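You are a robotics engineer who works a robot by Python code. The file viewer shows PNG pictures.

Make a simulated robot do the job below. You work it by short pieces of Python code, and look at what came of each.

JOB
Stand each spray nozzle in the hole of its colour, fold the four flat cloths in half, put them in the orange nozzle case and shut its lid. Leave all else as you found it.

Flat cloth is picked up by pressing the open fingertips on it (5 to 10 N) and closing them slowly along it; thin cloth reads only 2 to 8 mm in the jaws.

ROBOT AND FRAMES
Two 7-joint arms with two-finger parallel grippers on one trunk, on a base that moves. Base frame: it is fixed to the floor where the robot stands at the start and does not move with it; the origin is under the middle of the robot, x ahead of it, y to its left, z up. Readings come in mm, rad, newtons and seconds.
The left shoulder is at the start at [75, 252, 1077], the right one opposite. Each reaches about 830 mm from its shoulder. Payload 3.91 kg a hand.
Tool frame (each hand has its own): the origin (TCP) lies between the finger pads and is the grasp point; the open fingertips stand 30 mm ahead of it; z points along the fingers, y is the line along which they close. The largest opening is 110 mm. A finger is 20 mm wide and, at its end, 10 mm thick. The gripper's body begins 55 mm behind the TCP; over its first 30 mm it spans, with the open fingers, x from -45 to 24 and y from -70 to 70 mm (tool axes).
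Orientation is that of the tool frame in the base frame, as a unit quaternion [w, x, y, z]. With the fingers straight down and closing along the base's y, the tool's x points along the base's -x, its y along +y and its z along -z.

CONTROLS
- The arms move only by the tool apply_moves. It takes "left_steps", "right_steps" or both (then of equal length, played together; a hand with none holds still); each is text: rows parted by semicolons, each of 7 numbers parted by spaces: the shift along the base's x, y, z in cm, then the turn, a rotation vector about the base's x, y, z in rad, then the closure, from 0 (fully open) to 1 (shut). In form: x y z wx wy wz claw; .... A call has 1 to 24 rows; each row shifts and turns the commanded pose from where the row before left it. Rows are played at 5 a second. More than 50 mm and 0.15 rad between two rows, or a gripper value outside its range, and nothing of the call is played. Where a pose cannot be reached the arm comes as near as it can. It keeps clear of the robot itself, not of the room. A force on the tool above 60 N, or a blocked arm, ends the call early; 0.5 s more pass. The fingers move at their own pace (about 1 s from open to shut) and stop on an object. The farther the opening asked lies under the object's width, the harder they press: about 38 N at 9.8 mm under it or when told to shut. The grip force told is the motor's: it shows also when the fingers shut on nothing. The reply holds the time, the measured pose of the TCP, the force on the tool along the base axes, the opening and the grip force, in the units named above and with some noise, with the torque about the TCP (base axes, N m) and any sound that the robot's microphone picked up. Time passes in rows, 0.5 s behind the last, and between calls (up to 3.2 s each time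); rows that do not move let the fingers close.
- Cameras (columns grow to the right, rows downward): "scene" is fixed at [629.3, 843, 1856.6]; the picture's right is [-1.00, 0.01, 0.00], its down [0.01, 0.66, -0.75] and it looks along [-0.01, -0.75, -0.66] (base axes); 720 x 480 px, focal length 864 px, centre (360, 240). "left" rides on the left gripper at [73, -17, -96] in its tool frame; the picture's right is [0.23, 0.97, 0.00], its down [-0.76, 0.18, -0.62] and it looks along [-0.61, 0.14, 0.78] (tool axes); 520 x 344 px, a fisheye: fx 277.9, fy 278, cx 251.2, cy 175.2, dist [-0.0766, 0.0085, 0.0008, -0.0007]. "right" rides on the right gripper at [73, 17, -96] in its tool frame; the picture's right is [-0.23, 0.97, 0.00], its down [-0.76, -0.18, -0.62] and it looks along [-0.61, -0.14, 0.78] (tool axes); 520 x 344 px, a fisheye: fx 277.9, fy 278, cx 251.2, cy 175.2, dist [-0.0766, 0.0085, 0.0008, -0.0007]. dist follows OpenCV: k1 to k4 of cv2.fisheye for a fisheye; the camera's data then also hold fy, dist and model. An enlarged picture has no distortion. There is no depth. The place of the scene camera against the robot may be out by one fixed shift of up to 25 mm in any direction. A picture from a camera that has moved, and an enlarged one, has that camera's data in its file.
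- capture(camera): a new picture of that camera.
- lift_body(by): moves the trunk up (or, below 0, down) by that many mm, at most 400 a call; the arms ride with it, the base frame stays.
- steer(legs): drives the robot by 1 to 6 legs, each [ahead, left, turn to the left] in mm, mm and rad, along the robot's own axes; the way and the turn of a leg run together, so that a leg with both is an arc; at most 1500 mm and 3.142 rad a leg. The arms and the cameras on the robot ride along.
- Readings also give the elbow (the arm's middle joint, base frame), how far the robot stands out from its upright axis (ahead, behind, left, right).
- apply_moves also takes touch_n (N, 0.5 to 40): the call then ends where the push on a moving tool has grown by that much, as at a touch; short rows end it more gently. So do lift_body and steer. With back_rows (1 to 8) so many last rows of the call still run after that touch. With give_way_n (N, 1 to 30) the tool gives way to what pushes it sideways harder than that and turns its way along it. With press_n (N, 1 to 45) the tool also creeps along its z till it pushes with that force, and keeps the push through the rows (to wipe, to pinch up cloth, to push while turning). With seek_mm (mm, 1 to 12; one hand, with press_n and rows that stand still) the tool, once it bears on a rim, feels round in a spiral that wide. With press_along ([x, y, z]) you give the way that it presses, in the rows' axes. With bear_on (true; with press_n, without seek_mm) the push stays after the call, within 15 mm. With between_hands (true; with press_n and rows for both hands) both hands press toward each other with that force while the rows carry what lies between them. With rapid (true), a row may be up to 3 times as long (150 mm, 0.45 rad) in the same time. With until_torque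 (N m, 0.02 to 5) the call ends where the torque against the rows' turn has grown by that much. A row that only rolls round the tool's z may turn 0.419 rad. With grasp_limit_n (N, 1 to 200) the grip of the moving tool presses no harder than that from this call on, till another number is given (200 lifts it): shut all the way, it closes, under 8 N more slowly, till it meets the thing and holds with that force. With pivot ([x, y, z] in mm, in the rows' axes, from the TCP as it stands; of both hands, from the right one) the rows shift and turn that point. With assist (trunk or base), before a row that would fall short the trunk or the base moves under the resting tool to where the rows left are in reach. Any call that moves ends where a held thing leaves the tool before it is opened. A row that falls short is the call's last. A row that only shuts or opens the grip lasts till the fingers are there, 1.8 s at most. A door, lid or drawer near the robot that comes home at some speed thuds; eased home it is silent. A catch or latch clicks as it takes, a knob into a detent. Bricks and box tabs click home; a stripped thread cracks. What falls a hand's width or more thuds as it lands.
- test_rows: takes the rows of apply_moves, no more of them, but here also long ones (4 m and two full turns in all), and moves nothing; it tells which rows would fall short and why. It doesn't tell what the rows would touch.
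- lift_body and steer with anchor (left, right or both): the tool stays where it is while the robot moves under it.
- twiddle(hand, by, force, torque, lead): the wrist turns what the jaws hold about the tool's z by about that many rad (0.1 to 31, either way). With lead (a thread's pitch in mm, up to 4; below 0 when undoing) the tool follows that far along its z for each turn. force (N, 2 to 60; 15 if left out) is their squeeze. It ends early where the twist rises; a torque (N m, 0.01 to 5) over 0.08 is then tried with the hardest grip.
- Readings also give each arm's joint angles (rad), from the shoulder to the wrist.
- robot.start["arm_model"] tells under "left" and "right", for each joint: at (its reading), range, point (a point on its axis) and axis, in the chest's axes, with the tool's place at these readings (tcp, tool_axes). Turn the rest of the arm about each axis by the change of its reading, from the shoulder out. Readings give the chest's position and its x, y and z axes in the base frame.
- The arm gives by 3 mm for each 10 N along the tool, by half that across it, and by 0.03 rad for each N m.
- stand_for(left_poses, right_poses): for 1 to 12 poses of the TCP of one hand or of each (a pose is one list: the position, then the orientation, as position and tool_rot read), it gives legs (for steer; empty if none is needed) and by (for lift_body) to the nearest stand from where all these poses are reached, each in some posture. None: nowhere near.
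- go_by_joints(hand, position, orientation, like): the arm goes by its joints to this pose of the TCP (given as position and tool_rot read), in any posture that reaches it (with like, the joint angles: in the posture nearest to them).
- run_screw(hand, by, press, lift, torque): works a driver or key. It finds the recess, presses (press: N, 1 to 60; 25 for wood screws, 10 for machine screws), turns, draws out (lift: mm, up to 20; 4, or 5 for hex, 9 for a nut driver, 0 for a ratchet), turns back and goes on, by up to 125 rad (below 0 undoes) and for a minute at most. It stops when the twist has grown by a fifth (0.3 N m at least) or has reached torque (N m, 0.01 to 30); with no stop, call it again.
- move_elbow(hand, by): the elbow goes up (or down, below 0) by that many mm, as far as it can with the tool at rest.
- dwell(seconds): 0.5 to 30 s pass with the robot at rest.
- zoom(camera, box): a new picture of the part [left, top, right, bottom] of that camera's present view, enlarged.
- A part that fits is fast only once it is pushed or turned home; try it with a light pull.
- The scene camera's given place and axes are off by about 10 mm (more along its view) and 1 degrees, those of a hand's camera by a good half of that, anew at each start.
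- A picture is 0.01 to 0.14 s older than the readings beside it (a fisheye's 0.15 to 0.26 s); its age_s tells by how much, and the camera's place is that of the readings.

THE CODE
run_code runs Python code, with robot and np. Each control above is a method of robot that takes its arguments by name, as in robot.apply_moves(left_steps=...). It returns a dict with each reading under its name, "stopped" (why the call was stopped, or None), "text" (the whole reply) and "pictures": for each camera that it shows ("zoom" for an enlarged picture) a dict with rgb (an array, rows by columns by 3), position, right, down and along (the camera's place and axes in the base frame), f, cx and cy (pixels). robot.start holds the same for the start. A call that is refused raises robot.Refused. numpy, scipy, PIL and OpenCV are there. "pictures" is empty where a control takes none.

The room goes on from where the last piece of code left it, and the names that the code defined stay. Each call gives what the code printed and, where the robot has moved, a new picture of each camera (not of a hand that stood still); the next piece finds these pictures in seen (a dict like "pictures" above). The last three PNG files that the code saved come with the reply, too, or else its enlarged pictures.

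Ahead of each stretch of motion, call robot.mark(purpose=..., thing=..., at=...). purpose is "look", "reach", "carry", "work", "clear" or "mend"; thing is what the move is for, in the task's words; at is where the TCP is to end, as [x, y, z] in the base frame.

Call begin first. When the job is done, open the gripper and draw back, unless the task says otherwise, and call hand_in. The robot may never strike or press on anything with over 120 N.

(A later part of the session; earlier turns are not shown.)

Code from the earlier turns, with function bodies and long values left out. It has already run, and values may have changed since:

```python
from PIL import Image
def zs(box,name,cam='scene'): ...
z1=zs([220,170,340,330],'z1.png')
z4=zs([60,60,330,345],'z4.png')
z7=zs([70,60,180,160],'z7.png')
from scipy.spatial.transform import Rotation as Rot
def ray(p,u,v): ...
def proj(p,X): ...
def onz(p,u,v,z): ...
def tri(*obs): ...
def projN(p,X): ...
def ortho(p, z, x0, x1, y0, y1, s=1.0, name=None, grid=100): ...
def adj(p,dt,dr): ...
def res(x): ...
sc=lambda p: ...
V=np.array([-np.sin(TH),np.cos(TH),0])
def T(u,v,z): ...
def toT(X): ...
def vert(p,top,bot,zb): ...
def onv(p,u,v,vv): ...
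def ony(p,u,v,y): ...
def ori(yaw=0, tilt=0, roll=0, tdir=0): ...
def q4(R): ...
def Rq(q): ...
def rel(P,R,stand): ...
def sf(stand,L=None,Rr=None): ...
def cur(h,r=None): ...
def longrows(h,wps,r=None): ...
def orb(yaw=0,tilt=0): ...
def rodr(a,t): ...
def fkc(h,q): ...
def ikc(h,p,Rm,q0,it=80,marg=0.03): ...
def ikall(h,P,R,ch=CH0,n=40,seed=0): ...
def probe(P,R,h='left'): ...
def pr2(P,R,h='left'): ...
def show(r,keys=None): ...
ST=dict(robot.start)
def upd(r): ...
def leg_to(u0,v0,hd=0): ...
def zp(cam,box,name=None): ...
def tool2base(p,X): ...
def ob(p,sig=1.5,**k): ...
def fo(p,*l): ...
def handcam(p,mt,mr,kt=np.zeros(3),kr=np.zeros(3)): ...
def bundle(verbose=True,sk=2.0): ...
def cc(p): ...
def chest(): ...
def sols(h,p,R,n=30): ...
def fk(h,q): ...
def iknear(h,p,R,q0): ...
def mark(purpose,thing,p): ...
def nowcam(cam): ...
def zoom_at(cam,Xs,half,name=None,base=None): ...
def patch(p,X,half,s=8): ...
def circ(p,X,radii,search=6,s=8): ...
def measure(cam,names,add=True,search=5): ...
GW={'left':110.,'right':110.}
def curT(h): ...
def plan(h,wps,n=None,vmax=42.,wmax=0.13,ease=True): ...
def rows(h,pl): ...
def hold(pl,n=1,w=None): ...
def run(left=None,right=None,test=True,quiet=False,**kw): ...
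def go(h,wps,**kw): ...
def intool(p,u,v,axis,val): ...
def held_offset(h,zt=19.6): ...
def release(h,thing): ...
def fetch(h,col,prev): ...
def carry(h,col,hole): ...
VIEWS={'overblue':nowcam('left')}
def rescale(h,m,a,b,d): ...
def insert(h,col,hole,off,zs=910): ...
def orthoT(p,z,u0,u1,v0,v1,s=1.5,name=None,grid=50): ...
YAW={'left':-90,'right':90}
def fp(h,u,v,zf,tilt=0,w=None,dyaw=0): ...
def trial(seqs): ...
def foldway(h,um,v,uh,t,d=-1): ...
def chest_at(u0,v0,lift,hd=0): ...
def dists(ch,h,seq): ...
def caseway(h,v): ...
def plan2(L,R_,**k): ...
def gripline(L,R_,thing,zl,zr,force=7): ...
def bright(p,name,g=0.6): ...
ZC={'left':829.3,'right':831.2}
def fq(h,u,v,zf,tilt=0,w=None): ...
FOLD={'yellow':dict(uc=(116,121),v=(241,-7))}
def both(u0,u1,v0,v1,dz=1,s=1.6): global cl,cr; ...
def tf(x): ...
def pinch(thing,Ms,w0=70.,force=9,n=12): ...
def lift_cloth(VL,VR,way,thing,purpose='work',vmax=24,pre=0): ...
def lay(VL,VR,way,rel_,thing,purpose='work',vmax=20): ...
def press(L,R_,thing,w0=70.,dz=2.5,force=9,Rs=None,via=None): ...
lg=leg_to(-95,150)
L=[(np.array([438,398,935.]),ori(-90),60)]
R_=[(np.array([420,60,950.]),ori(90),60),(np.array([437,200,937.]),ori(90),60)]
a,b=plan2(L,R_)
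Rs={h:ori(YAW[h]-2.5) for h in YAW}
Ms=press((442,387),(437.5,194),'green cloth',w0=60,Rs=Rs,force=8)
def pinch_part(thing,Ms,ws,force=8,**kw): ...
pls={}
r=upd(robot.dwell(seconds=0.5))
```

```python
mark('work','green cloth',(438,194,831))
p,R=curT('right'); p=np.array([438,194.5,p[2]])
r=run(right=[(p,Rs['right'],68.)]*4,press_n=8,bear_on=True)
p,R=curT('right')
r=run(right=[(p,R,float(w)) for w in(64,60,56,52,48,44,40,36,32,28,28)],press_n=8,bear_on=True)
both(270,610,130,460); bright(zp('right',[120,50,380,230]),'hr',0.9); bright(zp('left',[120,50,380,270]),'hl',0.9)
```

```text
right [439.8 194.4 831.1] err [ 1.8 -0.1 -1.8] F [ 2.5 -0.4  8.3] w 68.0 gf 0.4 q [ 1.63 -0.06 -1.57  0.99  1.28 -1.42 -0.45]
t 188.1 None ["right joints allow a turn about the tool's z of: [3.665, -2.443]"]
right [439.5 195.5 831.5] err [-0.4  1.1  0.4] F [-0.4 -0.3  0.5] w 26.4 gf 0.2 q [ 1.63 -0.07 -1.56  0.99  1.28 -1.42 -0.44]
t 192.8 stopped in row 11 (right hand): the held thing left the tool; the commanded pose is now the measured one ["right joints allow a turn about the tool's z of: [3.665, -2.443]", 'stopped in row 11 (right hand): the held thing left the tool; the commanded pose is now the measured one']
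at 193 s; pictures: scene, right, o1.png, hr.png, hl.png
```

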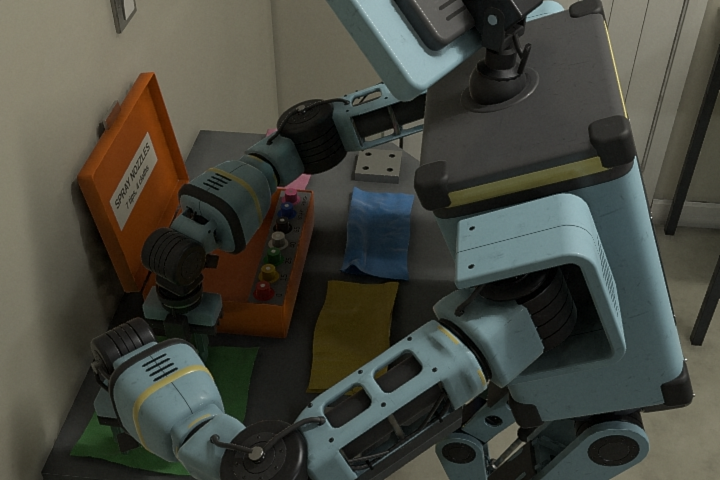

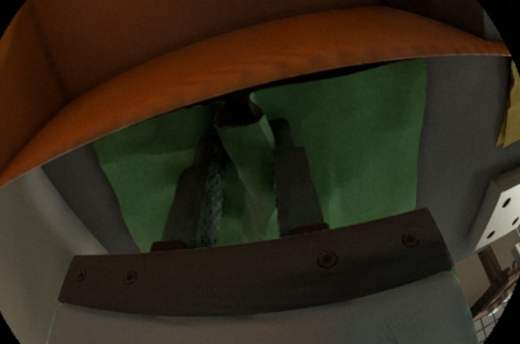

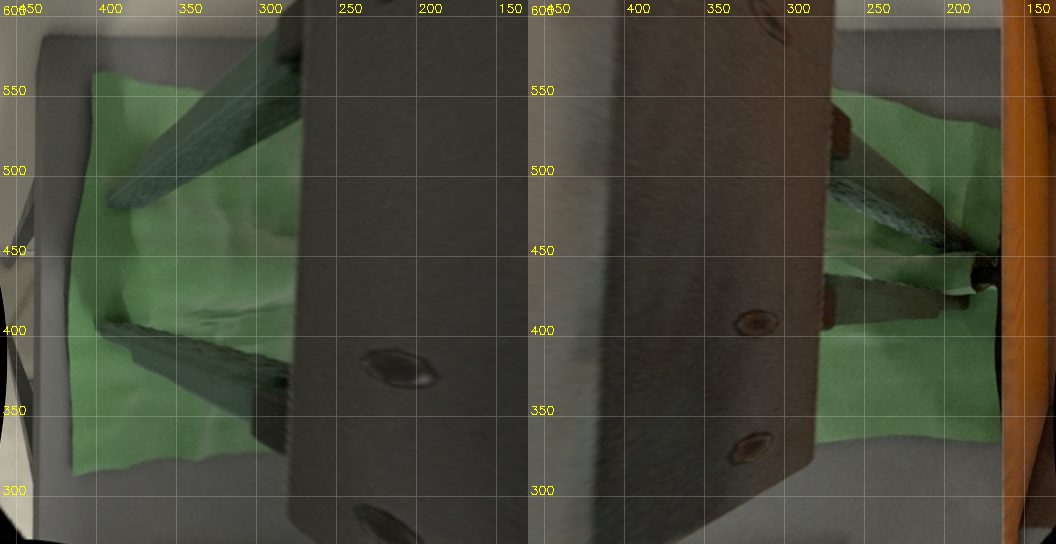

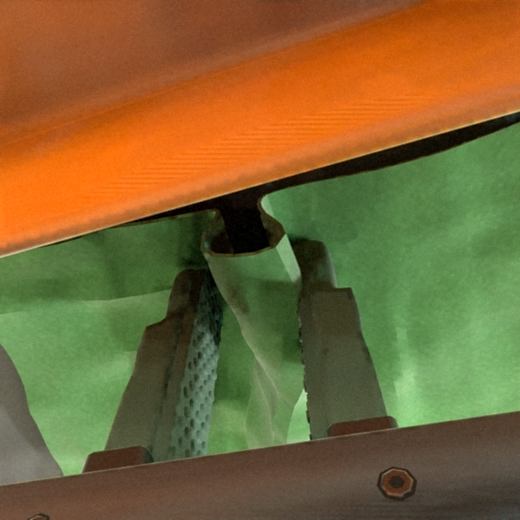

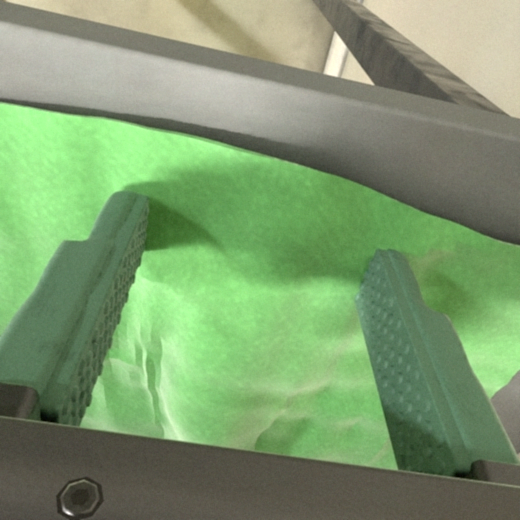

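```python
mark('work','green cloth',(439,385,827))
GW['right']=26.4
pL=np.array([439,385,828.5]); pR,RR=curT('right')
r=run(left=[(pL,Rs['left'],68.)]*5,right=[(pR,RR,w) for w in(26.4,20.,13.,6.,0.)],press_n=9,bear_on=True)
pL,RL=curT('left'); M=tf(r['left_moment']); print(M)
RL=Rot.from_rotvec(V*float(np.clip(M[1]*0.02,-0.008,0.008)))*RL
r=run(left=[(pL,RL,float(w)) for w in(64,60,56,52,48,44,40,36,32)],press_n=9,bear_on=True)
both(270,610,130,460); bright(zp('left',[120,50,380,270]),'hl',0.9)
```

```text
left [439.6 385.1 826.5] err [ 0.6  0.1 -2. ] F [1.5 1.6 9.4] w 67.2 gf 0.1 q [ 1.51  0.68 -1.4   1.49  1.23 -1.44 -0.81]
right [441.2 195.9 831.7] err [1.8 0.4 0.2] F [3.4 1.7 8.9] w 7.2 gf 5.4 q [ 1.63 -0.07 -1.56  0.98  1.27 -1.41 -0.45]
t 199.0 None ["left joints allow a turn about the tool's z of: [2.094, -4.887]", "right joints allow a turn about the tool's z of: [3.665, -2.443]"]
[ 0.07  0.2  -0.04]
left [438.9 384.4 826.6] err [-0.7 -0.7  0.1] F [-0.3  0.4  1.4] w 30.4 gf 0.9 q [ 1.5   0.68 -1.39  1.5   1.24 -1.44 -0.81]
t 202.9 stopped in row 9 (left hand): the held thing left the tool; the commanded pose is now the measured one ["left joints allow a turn about the tool's z of: [2.094, -4.363]", 'stopped in row 9 (left hand): the held thing left the tool; the commanded pose is now the measured one']
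at 203 s; pictures: scene, right, left, o1.png, hl.png
```

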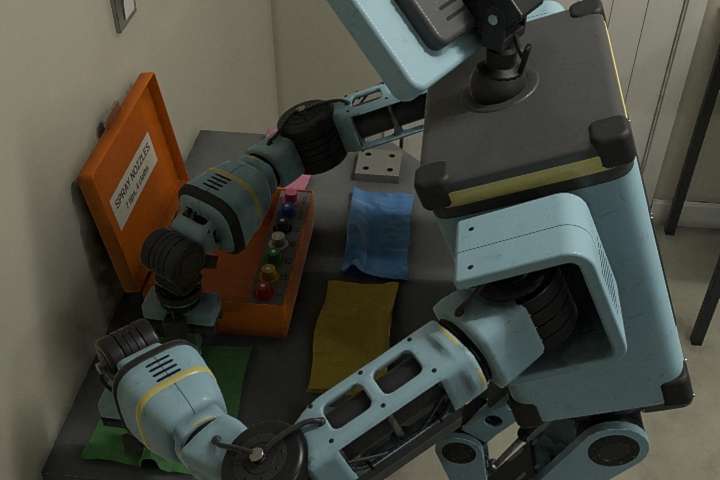

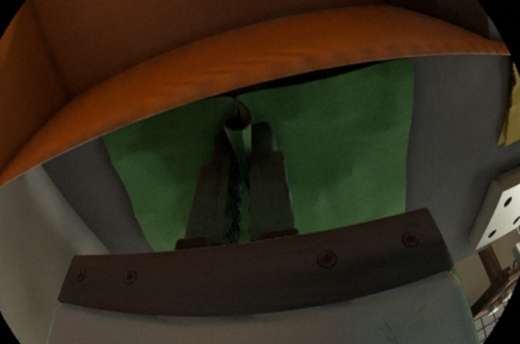

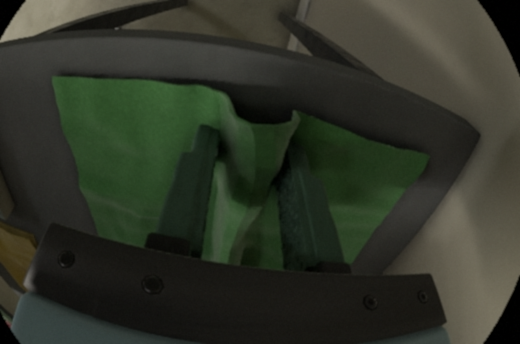

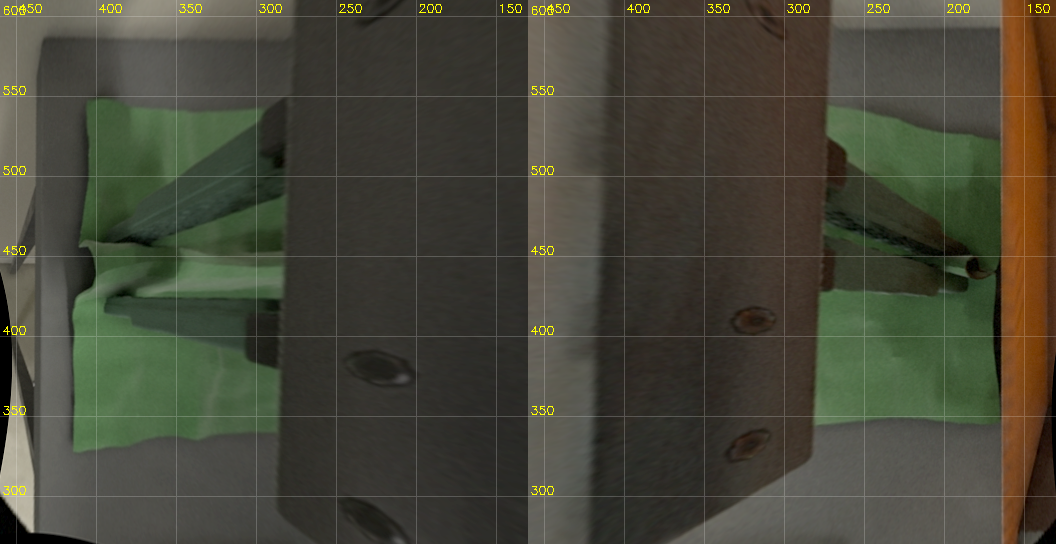

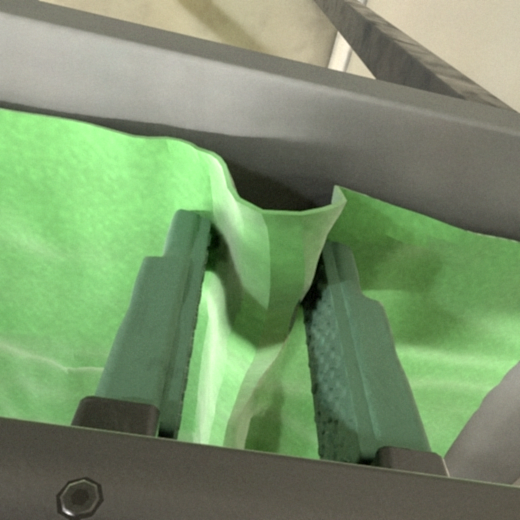

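```python
GW['left']=30.4
pL,RL=curT('left'); pR,RR=curT('right')
r=run(left=[(pL,RL,w) for w in(30.4,30.4,24.,17.,10.,0.,0.,0.)],right=[(pR,RR,0.)]*8,press_n=6)
both(270,610,130,460); bright(zp('left',[150,50,350,230]),'hl',0.9); bright(zp('right',[150,50,350,230]),'hr',0.9)
```

```text
left [438.8 384.1 826.4] err [-0.1 -0.3 -0.2] F [-0.9  0.8  6. ] w 2.4 gf 34.1 q [ 1.5   0.69 -1.39  1.5   1.23 -1.44 -0.8 ]
right [441.1 195.8 831.8] err [-0.1 -0.1  0.1] F [3.1 0.8 6.7] w 7.2 gf 4.6 q [ 1.62 -0.07 -1.56  0.97  1.27 -1.42 -0.45]
t 205.5 None ["left joints allow a turn about the tool's z of: [2.094, -4.887]", "right joints allow a turn about the tool's z of: [3.665, -2.443]"]
at 206 s; pictures: scene, left, o1.png, hl.png, hr.png
```

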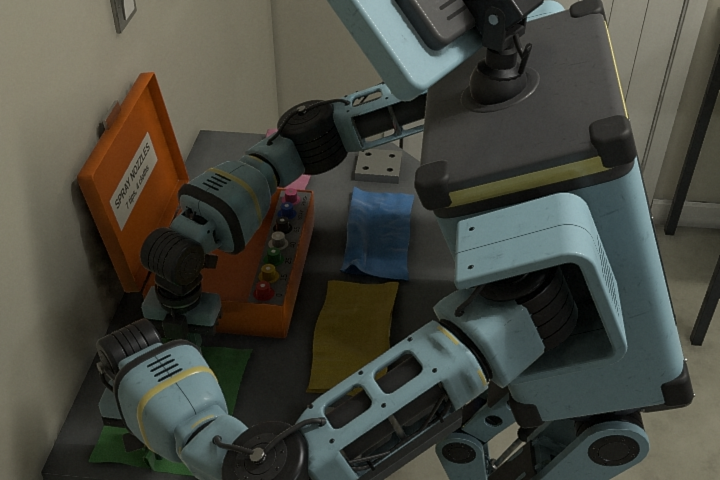

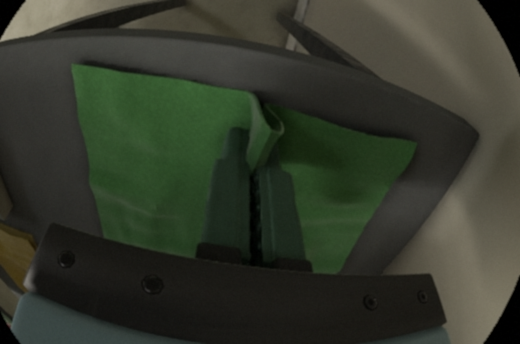

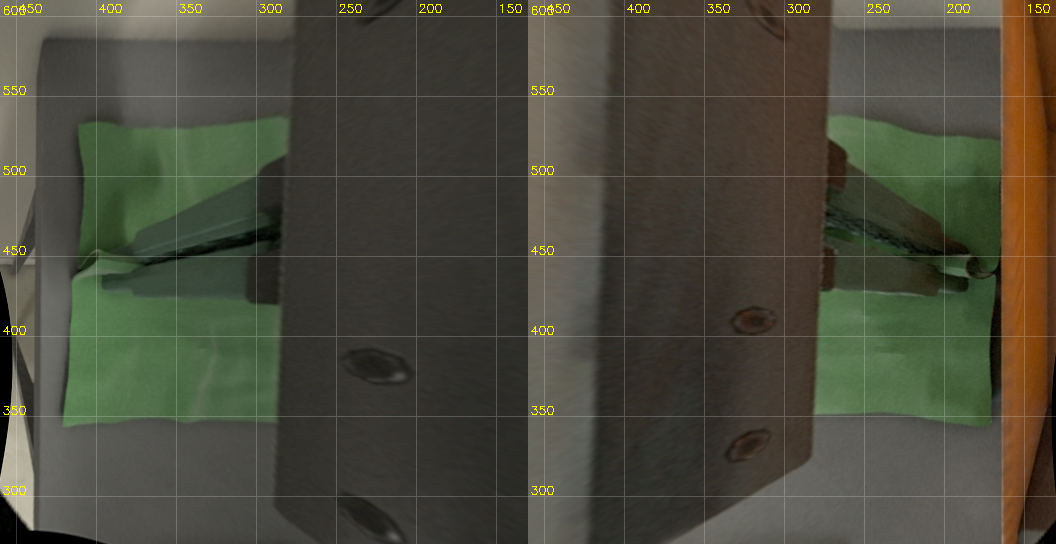

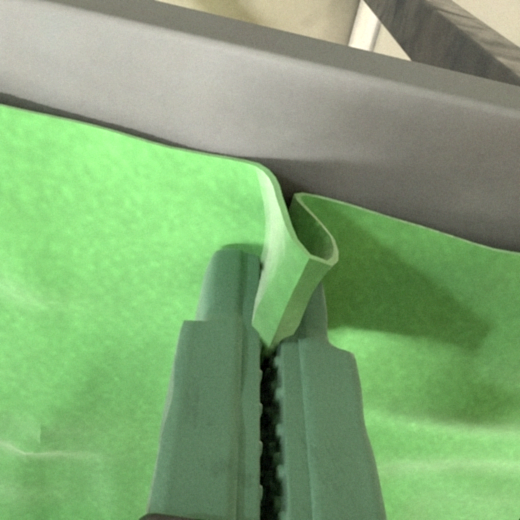

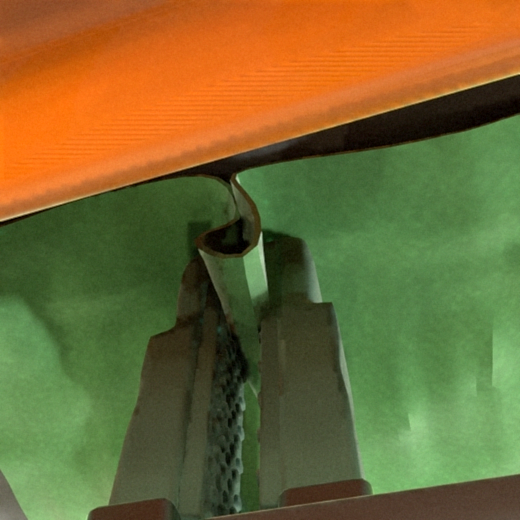

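```python
VL,VR=383.5,196.5
r=run(left=[(*curT('left'),0.)]*2,right=[(*curT('right'),0.)]*2)
assert r['right_gripper_width']<5
r=lift_cloth(VL,VR,[(441,20),(446,60),(456,98),(468,114)],'green cloth')
bright(zp('left',[130,0,380,230]),'hl',0.9); bright(zp('right',[130,0,380,230]),'hr',0.9)
```

```text
left [438.8 384.1 826.4] err [0. 0. 0.] F [-0.7  0.7  6.1] w 2.4 gf 34.9 q [ 1.5   0.69 -1.39  1.5   1.23 -1.44 -0.8 ]
right [441.1 195.9 831.8] err [-0.   0.1  0. ] F [3.3 0.1 7.3] w 7.2 gf 4.5 q [ 1.62 -0.07 -1.56  0.98  1.27 -1.42 -0.45]
t 206.0 None ["left joints allow a turn about the tool's z of: [2.094, -4.887]", "right joints allow a turn about the tool's z of: [3.665, -2.443]"]
Traceback (most recent call last):
  File "code71", line 4, in <module>
    assert r['right_gripper_width']<5
           ^^^^^^^^^^^^^^^^^^^^^^^^^^
AssertionError
at 206 s; pictures: scene
```

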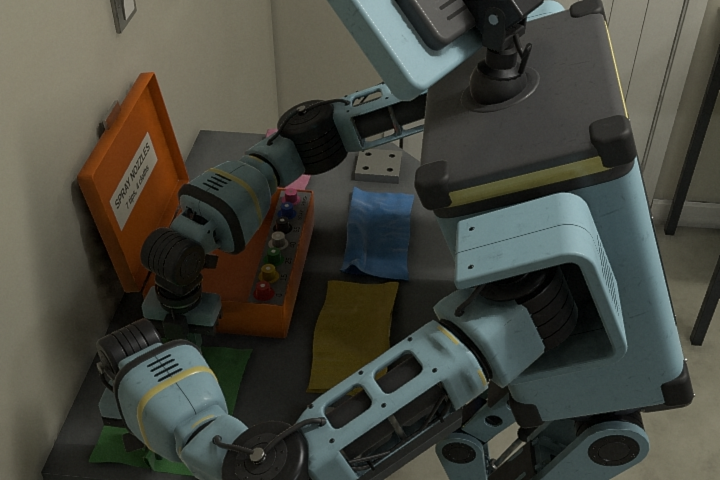

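```python
pL,RL=curT('left'); pR,RR=curT('right')
r=run(left=[(pL+[0,0,3],RL,0.)]*3,right=[(pR+[0,0,3],RR,0.)]*3)
```

```text
left [438.9 384.  826.9] err [ 0.1 -0.1 -2.5] F [0.2 0.1 0.2] w 2.4 gf 34.0 q [ 1.5   0.69 -1.39  1.5   1.23 -1.44 -0.8 ]
right [440.4 195.9 832.3] err [-0.7  0.  -2.5] F [0.9 0.9 2.1] w 2.4 gf 34.6 q [ 1.63 -0.07 -1.56  0.99  1.27 -1.42 -0.44]
t 206.7 None ["left joints allow a turn about the tool's z of: [2.094, -4.363]", "right joints allow a turn about the tool's z of: [3.665, -2.443]"]
at 207 s; pictures: scene, right
```

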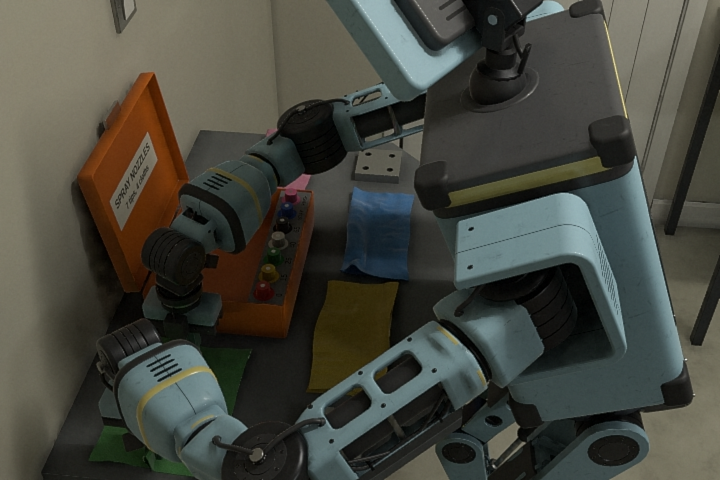

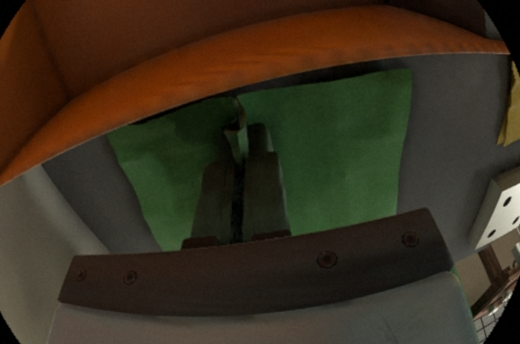

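```python
ZC['left']=827.5
r=lift_cloth(VL,VR,[(441,20),(446,60),(456,98),(468,112)],'green cloth')
bright(zp('left',[130,0,380,230]),'hl',0.9); bright(zp('right',[130,0,380,230]),'hr',0.9)
```

```text
left [466.5 383.9 939.1] err [ 0.5  0.4 -0.4] F [0.5 0.3 0.1] w 2.4 gf 34.3 q [ 1.67  0.66 -1.29  1.48  1.34 -1.66 -0.79]
right [470.  195.6 942.4] err [-1.  -0.9 -0.8] F [-0.3  0.1 -0.1] w 2.4 gf 34.5 q [ 1.79 -0.1  -1.44  0.92  1.35 -1.6  -0.56]
t 208.5 None ["left joints allow a turn about the tool's z of: [2.094, -3.84]", "right joints allow a turn about the tool's z of: [3.665, -2.443]"]
at 209 s; pictures: scene, right, left, hl.png, hr.png
```

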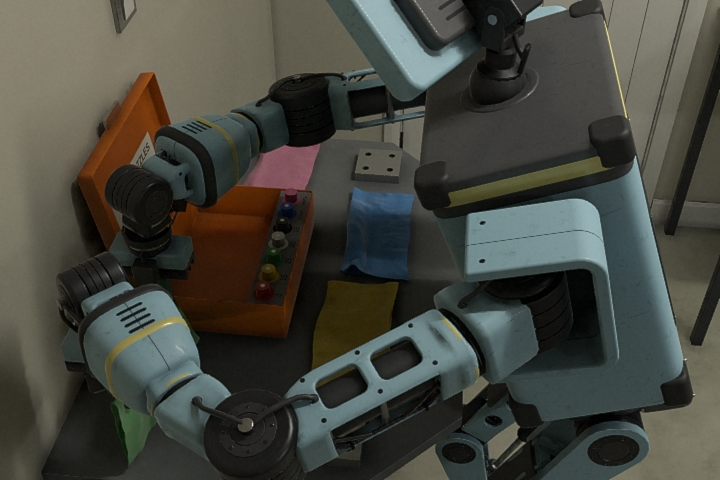

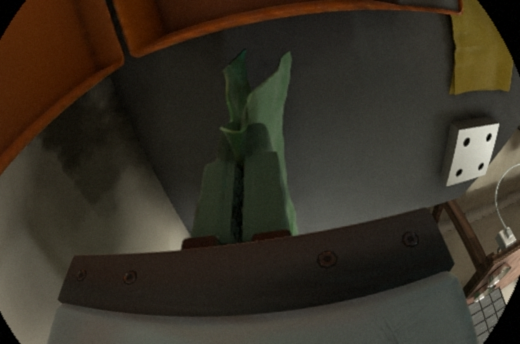

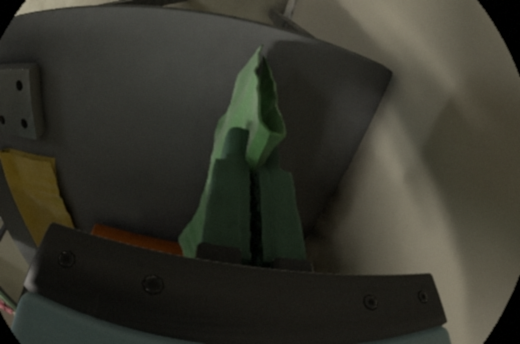

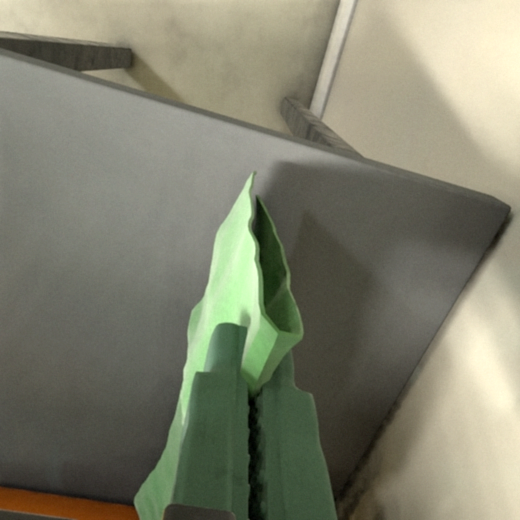

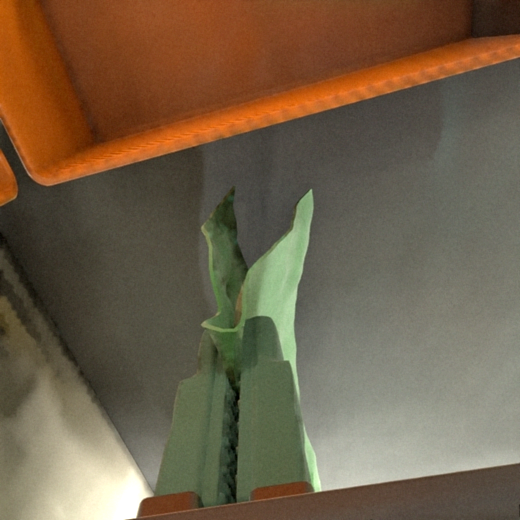

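```python
p4=cc(z4)
print('rim',[toT(onz(p4,u,v,876)).round() for u,v in[(478,414),(240,393),(323,206),(529,221)]])
print('lid left',[onv(p4,u,v,140).round() for u,v in[(236,390),(209,390),(156,195),(130,196)]])
print('lid right',[onv(p4,u,v,-168).round() for u,v in[(318,203),(259,21),(236,22)]])
p7=cc(z7)
print('tab',[onv(p7,u,v,16).round() for u,v in[(251,291),(267,290),(280,333),(268,335)]],[onv(p7,u,v,-44).round() for u,v in[(312,194),(326,195),(340,237)]])
print('floor back corner',toT(onz(cc(z1),113,128,802)),'strip',[toT(onz(cc(z1),u,v,871)).round() for u,v in[(262,397),(364,63)]])
im=np.hstack([orthoT(VIEWS['overblue'],802,270,610,-200,170,1.4),orthoT(VIEWS['overblack'],804,270,610,-200,170,1.4)]); Image.fromarray(im).save('o1.png')
im=np.hstack([orthoT(VIEWS['overblue'],875,270,610,-200,170,1.4),orthoT(VIEWS['overblack'],877,270,610,-200,170,1.4)]); Image.fromarray(im).save('o2.png')
```

```text
rim [array([293., 140., 876.]), array([527., 138., 876.]), array([ 527., -167.,  876.]), array([ 291., -166.,  876.])]
lid left [array([530., 140., 881.]), array([557., 140., 878.]), array([ 562.,  140., 1112.]), array([ 586.,  140., 1109.])]
lid right [array([ 532., -168.,  879.]), array([ 564., -168., 1109.]), array([ 589., -168., 1106.])]
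tab [array([ 588.,   16., 1126.]), array([ 582.,   16., 1127.]), array([ 581.,   16., 1110.]), array([ 586.,   16., 1109.])] [array([ 588.,  -44., 1126.]), array([ 583.,  -44., 1126.]), array([ 581.,  -44., 1110.])]
floor back corner [ 524.64 -167.06  802.  ] strip [array([354., 134., 871.]), array([ 354., -166.,  871.])]
at 209 s; pictures: o1.png, o2.png
```

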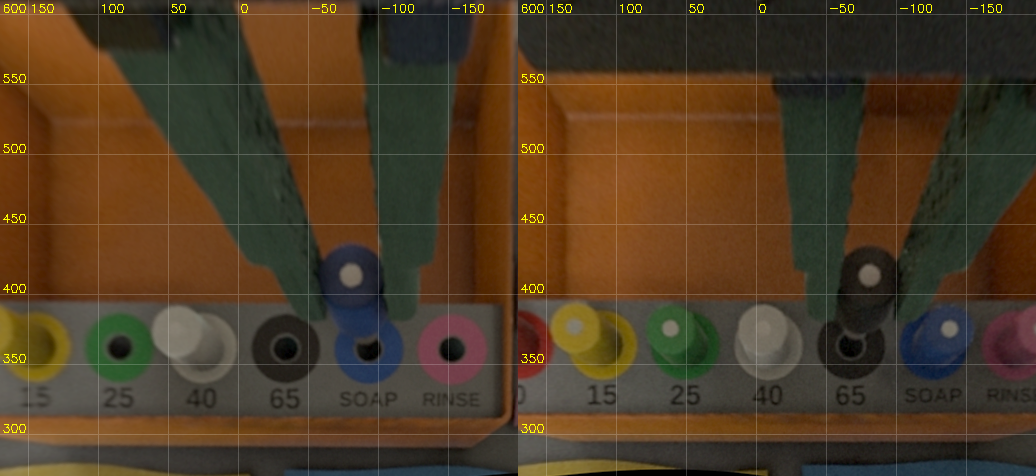

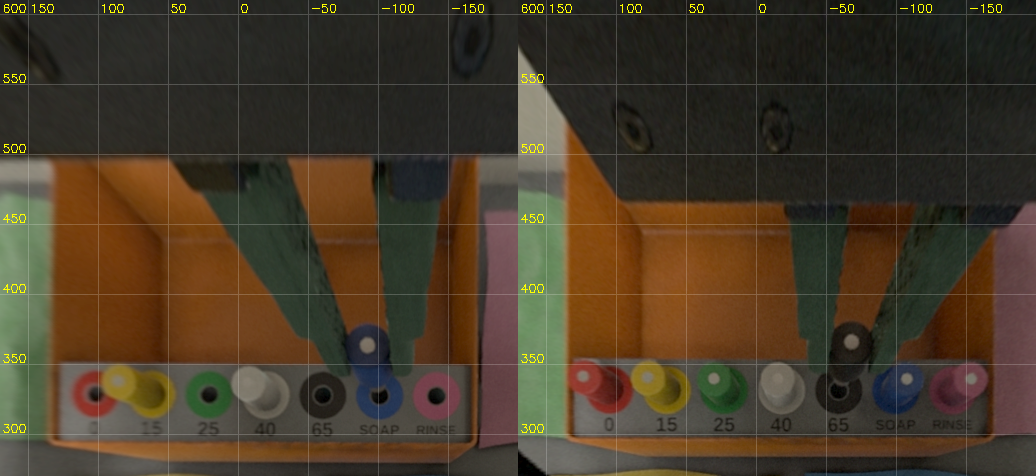

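```python
def carry_to_case(V0,V1,u0,thing,zend=108):
    """V0=(VL,VR) now, V1=(VL,VR) over the case"""
    GW['left']=GW['right']=0.
    W={}
    for i,h in enumerate(('left','right')):
        v0,v1=V0[i],V1[i]
        W[h]=[fq(h,u0,v0+(v1-v0)*0.04,180,4),fq(h,(u0+450)/2,v0+(v1-v0)*0.3,203,8),fq(h,452,v0+(v1-v0)*0.88,203,12),fq(h,478,v1,170,18),fq(h,505,v1,zend,24)]
    a,b=plan2(W['left'],W['right'],vmax=36)
    mark('carry',thing,a[-1][0]); return run(left=a,right=b)
CV=(77.5,-109.5)
down=[(495,92,24),(470,80,22),(440,56,16),(412,28,8),(398,14,3)]
rel_=[(397,14,3,20),(396,16,2,38),(397,35,0,40),(402,70,0,40),(408,110,0,50)]
print(trial({h:[fq(h,w[0],CV[i],*w[1:]) for w in [(450,203,12),(505,108,24)]+down+rel_] for i,h in enumerate(('left','right'))}))
r=carry_to_case((VL,VR),CV,455,'green cloth')
bright(zp('left',[100,0,420,230]),'hl',0.9); bright(zp('right',[100,0,420,230]),'hr',0.9); bright(zp('scene',[110,150,330,345]),'s',0.9)
```

```text
every row is in reach
left [490.   78.4 932.5] err [-0.8  0.9 -0.4] F [0.  0.6 0. ] w 2.4 gf 34.7 q [ 1.75 -0.02 -1.5   1.22  0.96 -1.42 -0.31]
right [ 496.1 -109.3  936.7] err [0.3 0.2 0.1] F [-0.2 -0.3  0.1] w 2.4 gf 34.3 q [ 1.69  0.81 -1.42  1.7   1.05 -1.3  -0.64]
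t 213.3 None ["left joints allow a turn about the tool's z of: [2.793, -3.84]", "right joints allow a turn about the tool's z of: [4.887, -2.443]"]
at 214 s; pictures: scene, right, left, hl.png, hr.png, s.png
```

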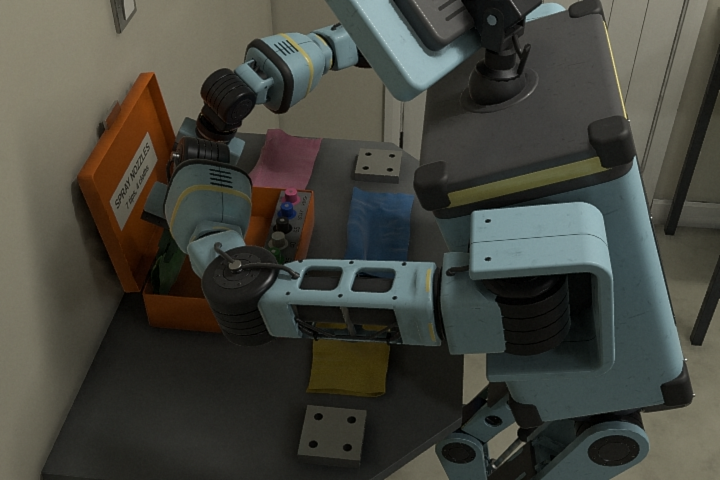

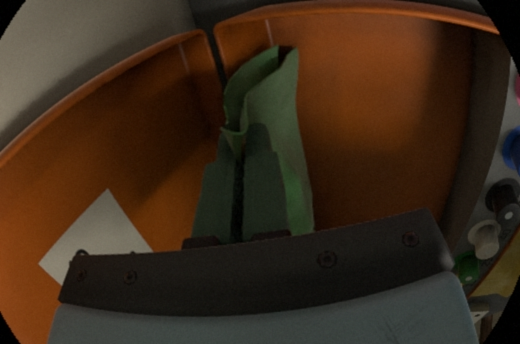

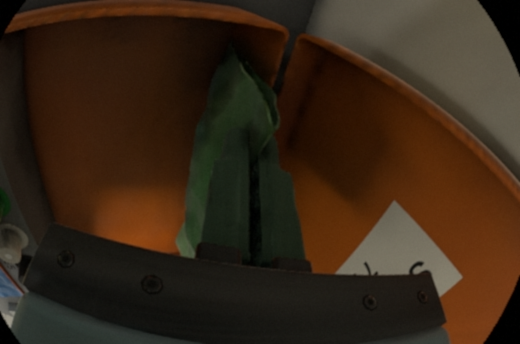

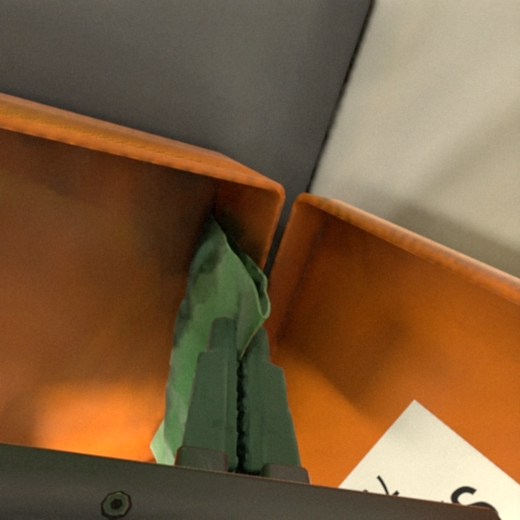

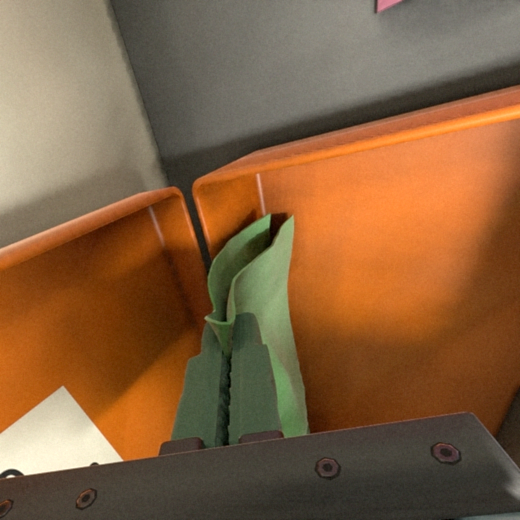

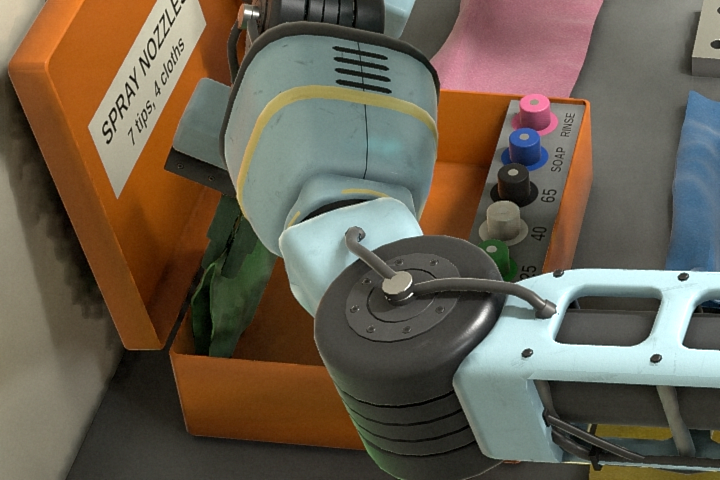

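```python
r=lay(CV[0],CV[1],down,rel_,'green cloth','carry')
both(290,560,-190,160,5); bright(zp('scene',[110,150,330,345]),'s',0.9)
```

```text
left [394.7  77.6 841.6] err [0.3 0.1 0.1] F [ 0.2  0.6 -0.3] w 2.4 gf 34.6 q [ 1.56 -0.02 -1.49  1.25  1.12 -1.51 -0.31]
right [ 399.2 -108.3  845.8] err [-0.3  1.2  0.6] F [0.2 0.3 2.4] w 2.8 gf 34.8 q [ 1.56  0.83 -1.49  1.75  1.23 -1.38 -0.63]
t 215.7 None ["left joints allow a turn about the tool's z of: [2.618, -3.665]", "right joints allow a turn about the tool's z of: [4.014, -2.443]"]
left [405.8  76.9 937.6] err [-0.2 -0.6  0.1] F [ 0.4  0.2 -0.2] w 50.4 gf 0.1 q [ 1.71 -0.02 -1.4   1.26  1.28 -1.66 -0.32]
right [ 411.3 -110.8  940.5] err [ 0.3 -1.3 -0.7] F [-0.2 -0.  -0.3] w 50.4 gf 0.2 q [ 1.74  0.83 -1.43  1.75  1.43 -1.58 -0.66]
t 217.4 None ["left joints allow a turn about the tool's z of: [2.618, -3.491]", "right joints allow a turn about the tool's z of: [3.665, -2.269]"]
at 217 s; pictures: scene, right, left, hl.png, o1.png, s.png
```

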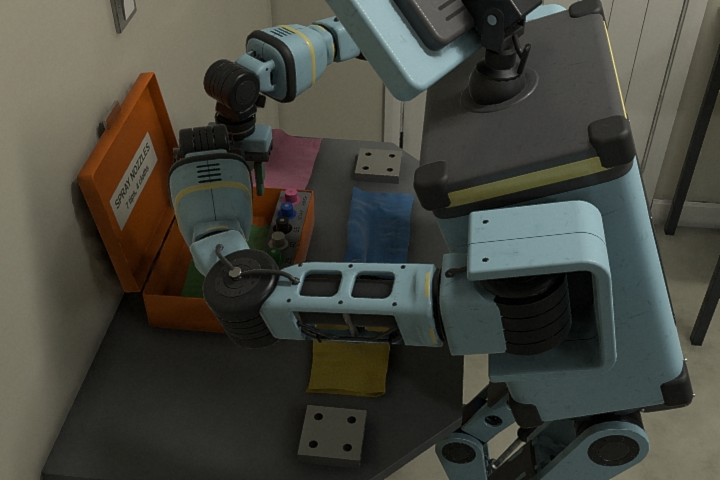

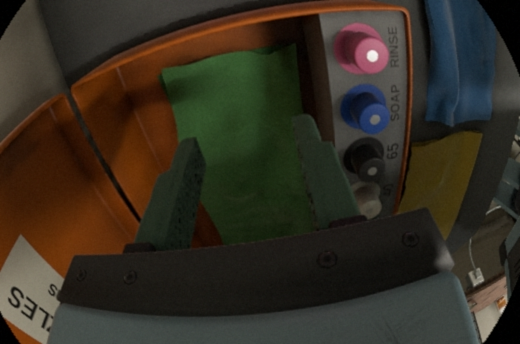

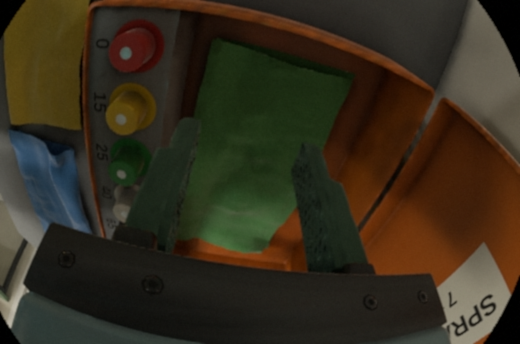

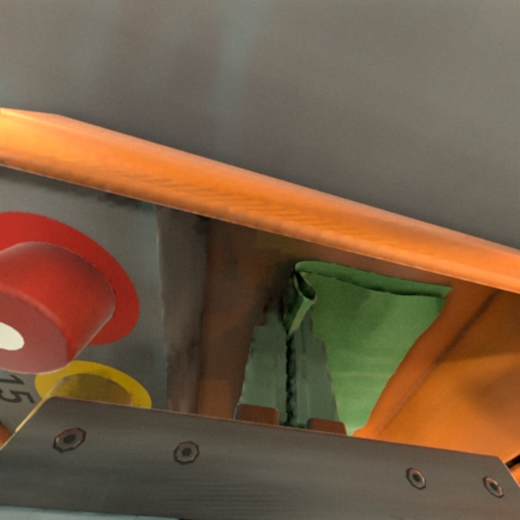

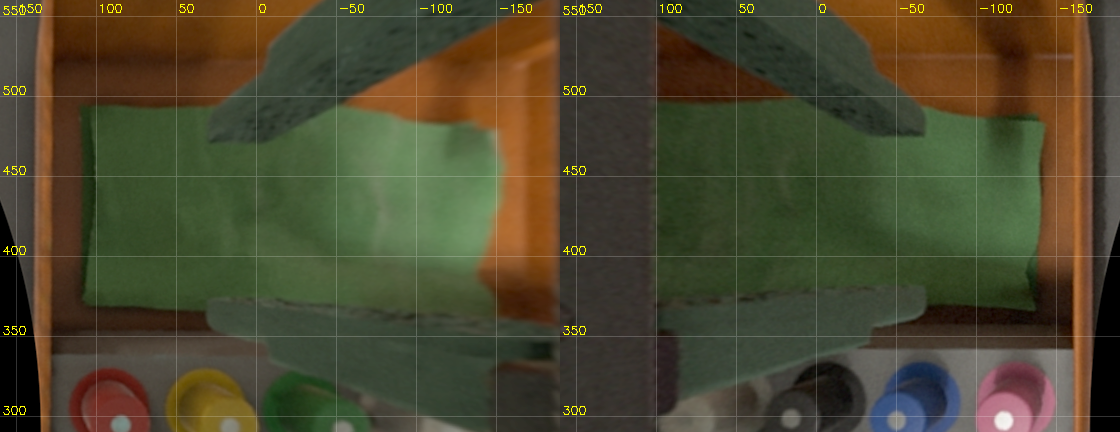

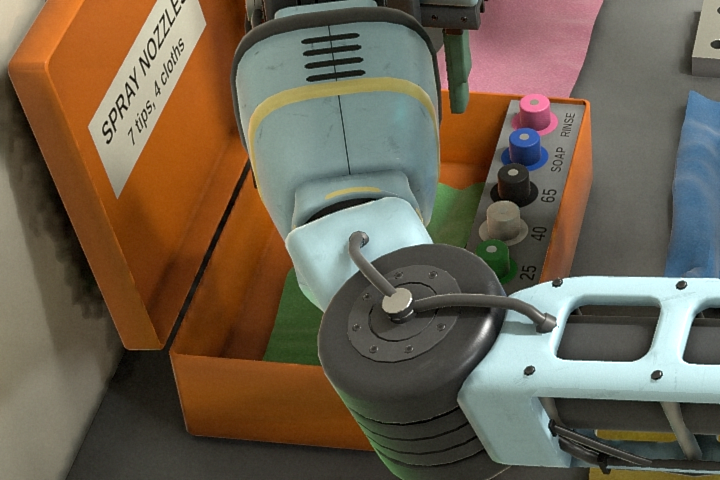

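```python
ZC.update(left=828.8,right=831.0)
L=[fq('left',300,130,112),fq('left',170,200,75),fq('left',131,212,42,2,44)]; R_=[fq('right',300,-60,112),fq('right',170,8,75),fq('right',131,18,42,2,44)]
print(trial({'left':L+[fq('left',131,212,0,2),fq('left',150,212,0,2),fq('left',190,212,100,2),fq('left',260,200,190,2)],'right':R_+[fq('right',131,18,0,2),fq('right',150,18,0,2),fq('right',190,18,100,2),fq('right',260,6,190,2)]}))
a,b=plan2(L,R_)
mark('reach','yellow cloth',L[-1][0])
r=run(left=hold(a,2),right=hold(b,2))
both(40,300,-40,290,2,1.7)
```

```text
right hand would fall short: row 3 (row 3: joint 4 at its end (1 is at the shoulder); short by 36.0 mm and 0.035 rad; another posture of the arm reaches the last pose; with assist the robot looks for a place from which the rows are in reach)
Traceback (most recent call last):
  File "code77", line 7, in <module>
    r=run(left=hold(a,2),right=hold(b,2))
  File "code22", line 35, in run
    if 'every row is in reach' not in t: raise RuntimeError(t)
                                         ^^^^^^^^^^^^^^^^^^^^^
RuntimeError: right hand would fall short: row 8, 9 (row 8: joint 4 at its end (1 is at the shoulder); short by 12.0 mm and 0.017 rad; the last pose is in reach with the trunk moved by 50.0 mm; with assist the robot looks for a place from which the rows are in reach)
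at 217 s; pictures: scene
```

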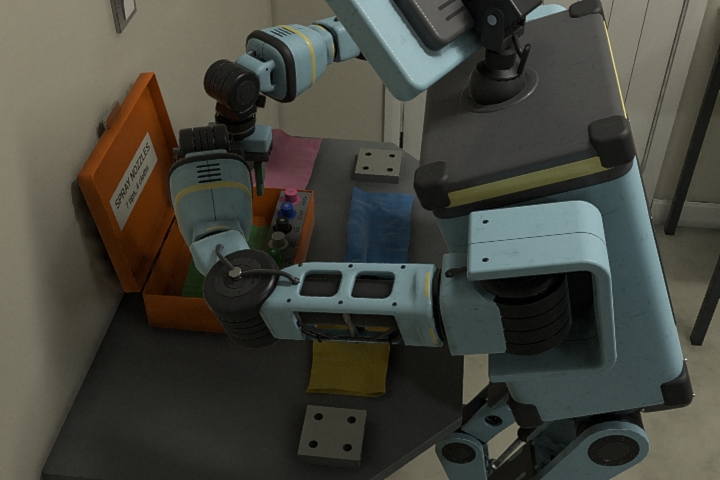

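```python
L=[fq('left',310,130,112),fq('left',215,200,80),fq('left',160,212,38,2,44)]; R_=[fq('right',310,-60,112),fq('right',215,8,80),fq('right',160,18,38,2,44)]
print(trial({'left':L+[fq('left',131,212,6,2),fq('left',150,212,0,2),fq('left',160,212,40,2),fq('left',205,212,100,2),fq('left',270,200,190,2)],'right':R_+[fq('right',131,18,6,2),fq('right',150,18,0,2),fq('right',160,18,40,2),fq('right',205,18,100,2),fq('right',270,6,190,2)]}))
a,b=plan2(L,R_)
mark('reach','yellow cloth',L[-1][0])
r=run(left=hold(a,2),right=hold(b,2))
both(40,300,-40,290,2,1.7)
```

```text
every row is in reach
left [157.5 212.5 867.2] err [0.5 0.5 0.4] F [ 0.2  0.4 -0.2] w 43.6 gf 0.0 q [ 1.48  0.44 -1.66  2.38  1.04 -1.69  0.35]
right [161.8  18.5 868.7] err [-0.2  0.5 -0.3] F [-0.2 -0.1  0.3] w 43.6 gf 0.0 q [ 1.48  0.65 -1.66  2.48  1.02 -1.65  0.26]
t 219.7 None ["left joints allow a turn about the tool's z of: [3.84, -2.793]", "right joints allow a turn about the tool's z of: [2.967, -3.84]"]
at 220 s; pictures: scene, right, left, o1.png
```

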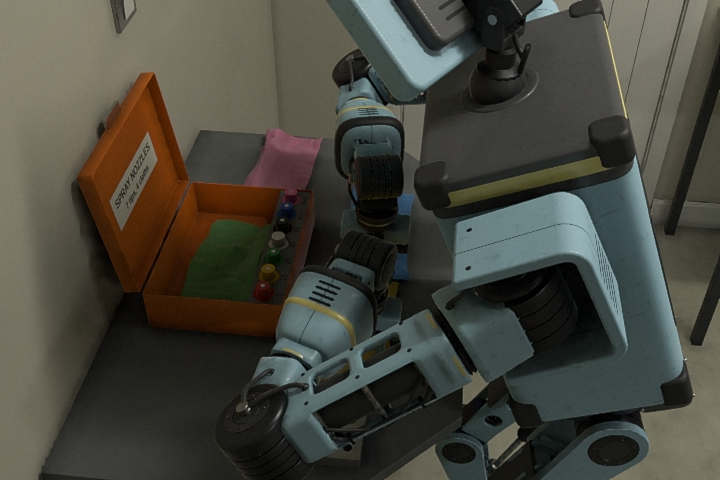

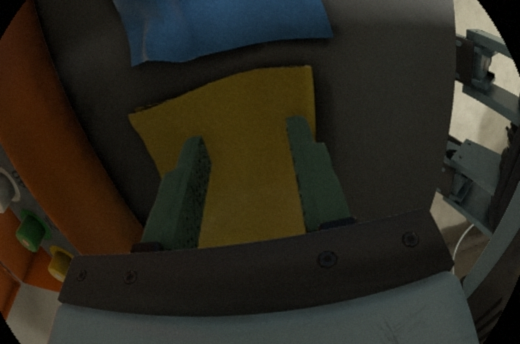

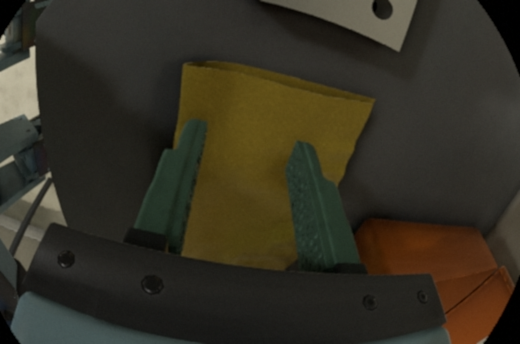

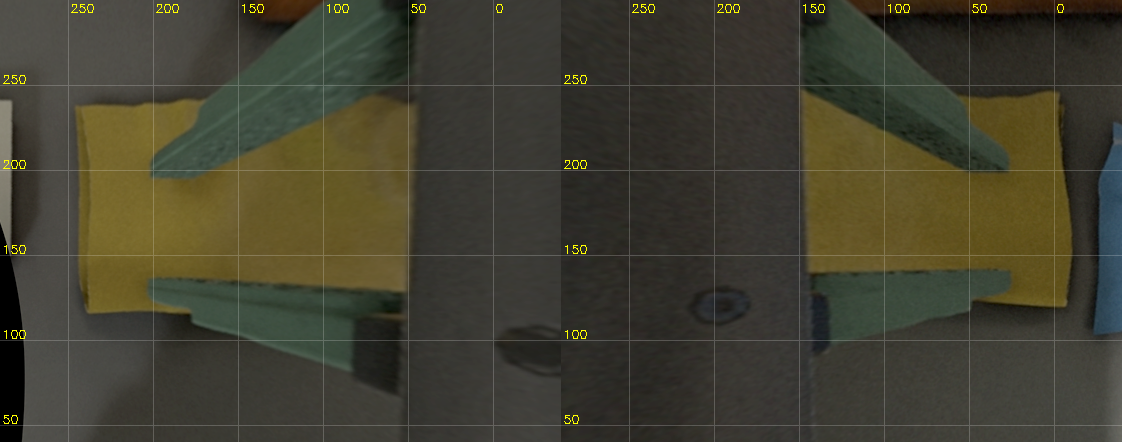

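```python
def crease_down(cs,dirn,thing,w0=44.,bite=34.,force=7,dyaw=0,dz=5):
    """cs={'left':(u_crease,v),'right':(...)} in each hand's own readings"""
    W={}
    for h,(uc,v) in cs.items():
        R=ori(YAW[h]+dyaw,1.5*dirn); u=uc+dirn*(bite-w0/2); zt=tf(R.apply([0,0,1]))
        tip=np.array([u,v,ZC[h]-30]); p=curT(h)[0]
        W[h]=[(tip+[(p[0]-u)*0.25,0,18]-30*zt,R,w0),(tip+[0,0,dz]-30*zt,R,w0)]
    a,b=plan2(W['left'],W['right'],vmax=14); mark('reach',thing,a[-1][0])
    r0=run(left=a,right=b,quiet=True); M0={h:tf(r0[h+'_moment']) for h in YAW}
    assert not r0['stopped'],r0['stopped']
    r=run(**{h:[(curT(h)[0],curT(h)[1],w0)]*4 for h in YAW},press_n=force,bear_on=True,quiet=True)
    for h in YAW: print(h,curT(h)[0].round(1),'F',tf(r[h+'_force']).round(1),'M',(tf(r[h+'_moment'])-M0[h]).round(2),r['stopped'])
def crease_close(dirn,thing,w0=44.,force=7):
    mark('reach',thing,curT('left')[0]+[dirn*w0/2,0,0]); pls={}
    ws=list(np.arange(w0-4,11,-4.))+[0.,0.]
    for h in YAW:
        p,R=curT(h); w_=ST[h+'_gripper_width']
        pls[h]=[(p+[dirn*max(0,(w_-max(w-3,3)))/2,0,0],R,min(w,w_)) for w in ws]
    return run(**pls,press_n=force)
crease_down({'left':(117,211),'right':(121.5,19)},+1,'yellow cloth')
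r=crease_close(+1,'yellow cloth')
bright(zp('left',[150,50,430,230]),'hl',0.9); bright(zp('right',[70,50,350,230]),'hr',0.9)
```

```text
left [127.9 210.4 829.3] F [0.1 1.8 8.6] M [ 0.07 -0.01  0.02] None
right [132.6  18.7 830.4] F [-0.1 -0.9 10.7] M [-0.09 -0.25 -0.01] None
left [145.7 210.  830. ] err [-2.5 -0.4  0.7] F [-5.4  0.2  7.7] w 6.4 gf 12.9 q [ 1.41  0.43 -1.73  2.33  0.92 -1.65  0.34]
right [150.8  18.9 831.3] err [-2.   0.1  0.9] F [-4.8  0.5  5.8] w 11.2 gf 38.1 q [ 1.43  0.64 -1.74  2.43  0.91 -1.59  0.24]
t 224.3 None ["left joints allow a turn about the tool's z of: [4.014, -2.967]", "right joints allow a turn about the tool's z of: [3.142, -3.84]"]
at 224 s; pictures: scene, right, left, hl.png, hr.png
```

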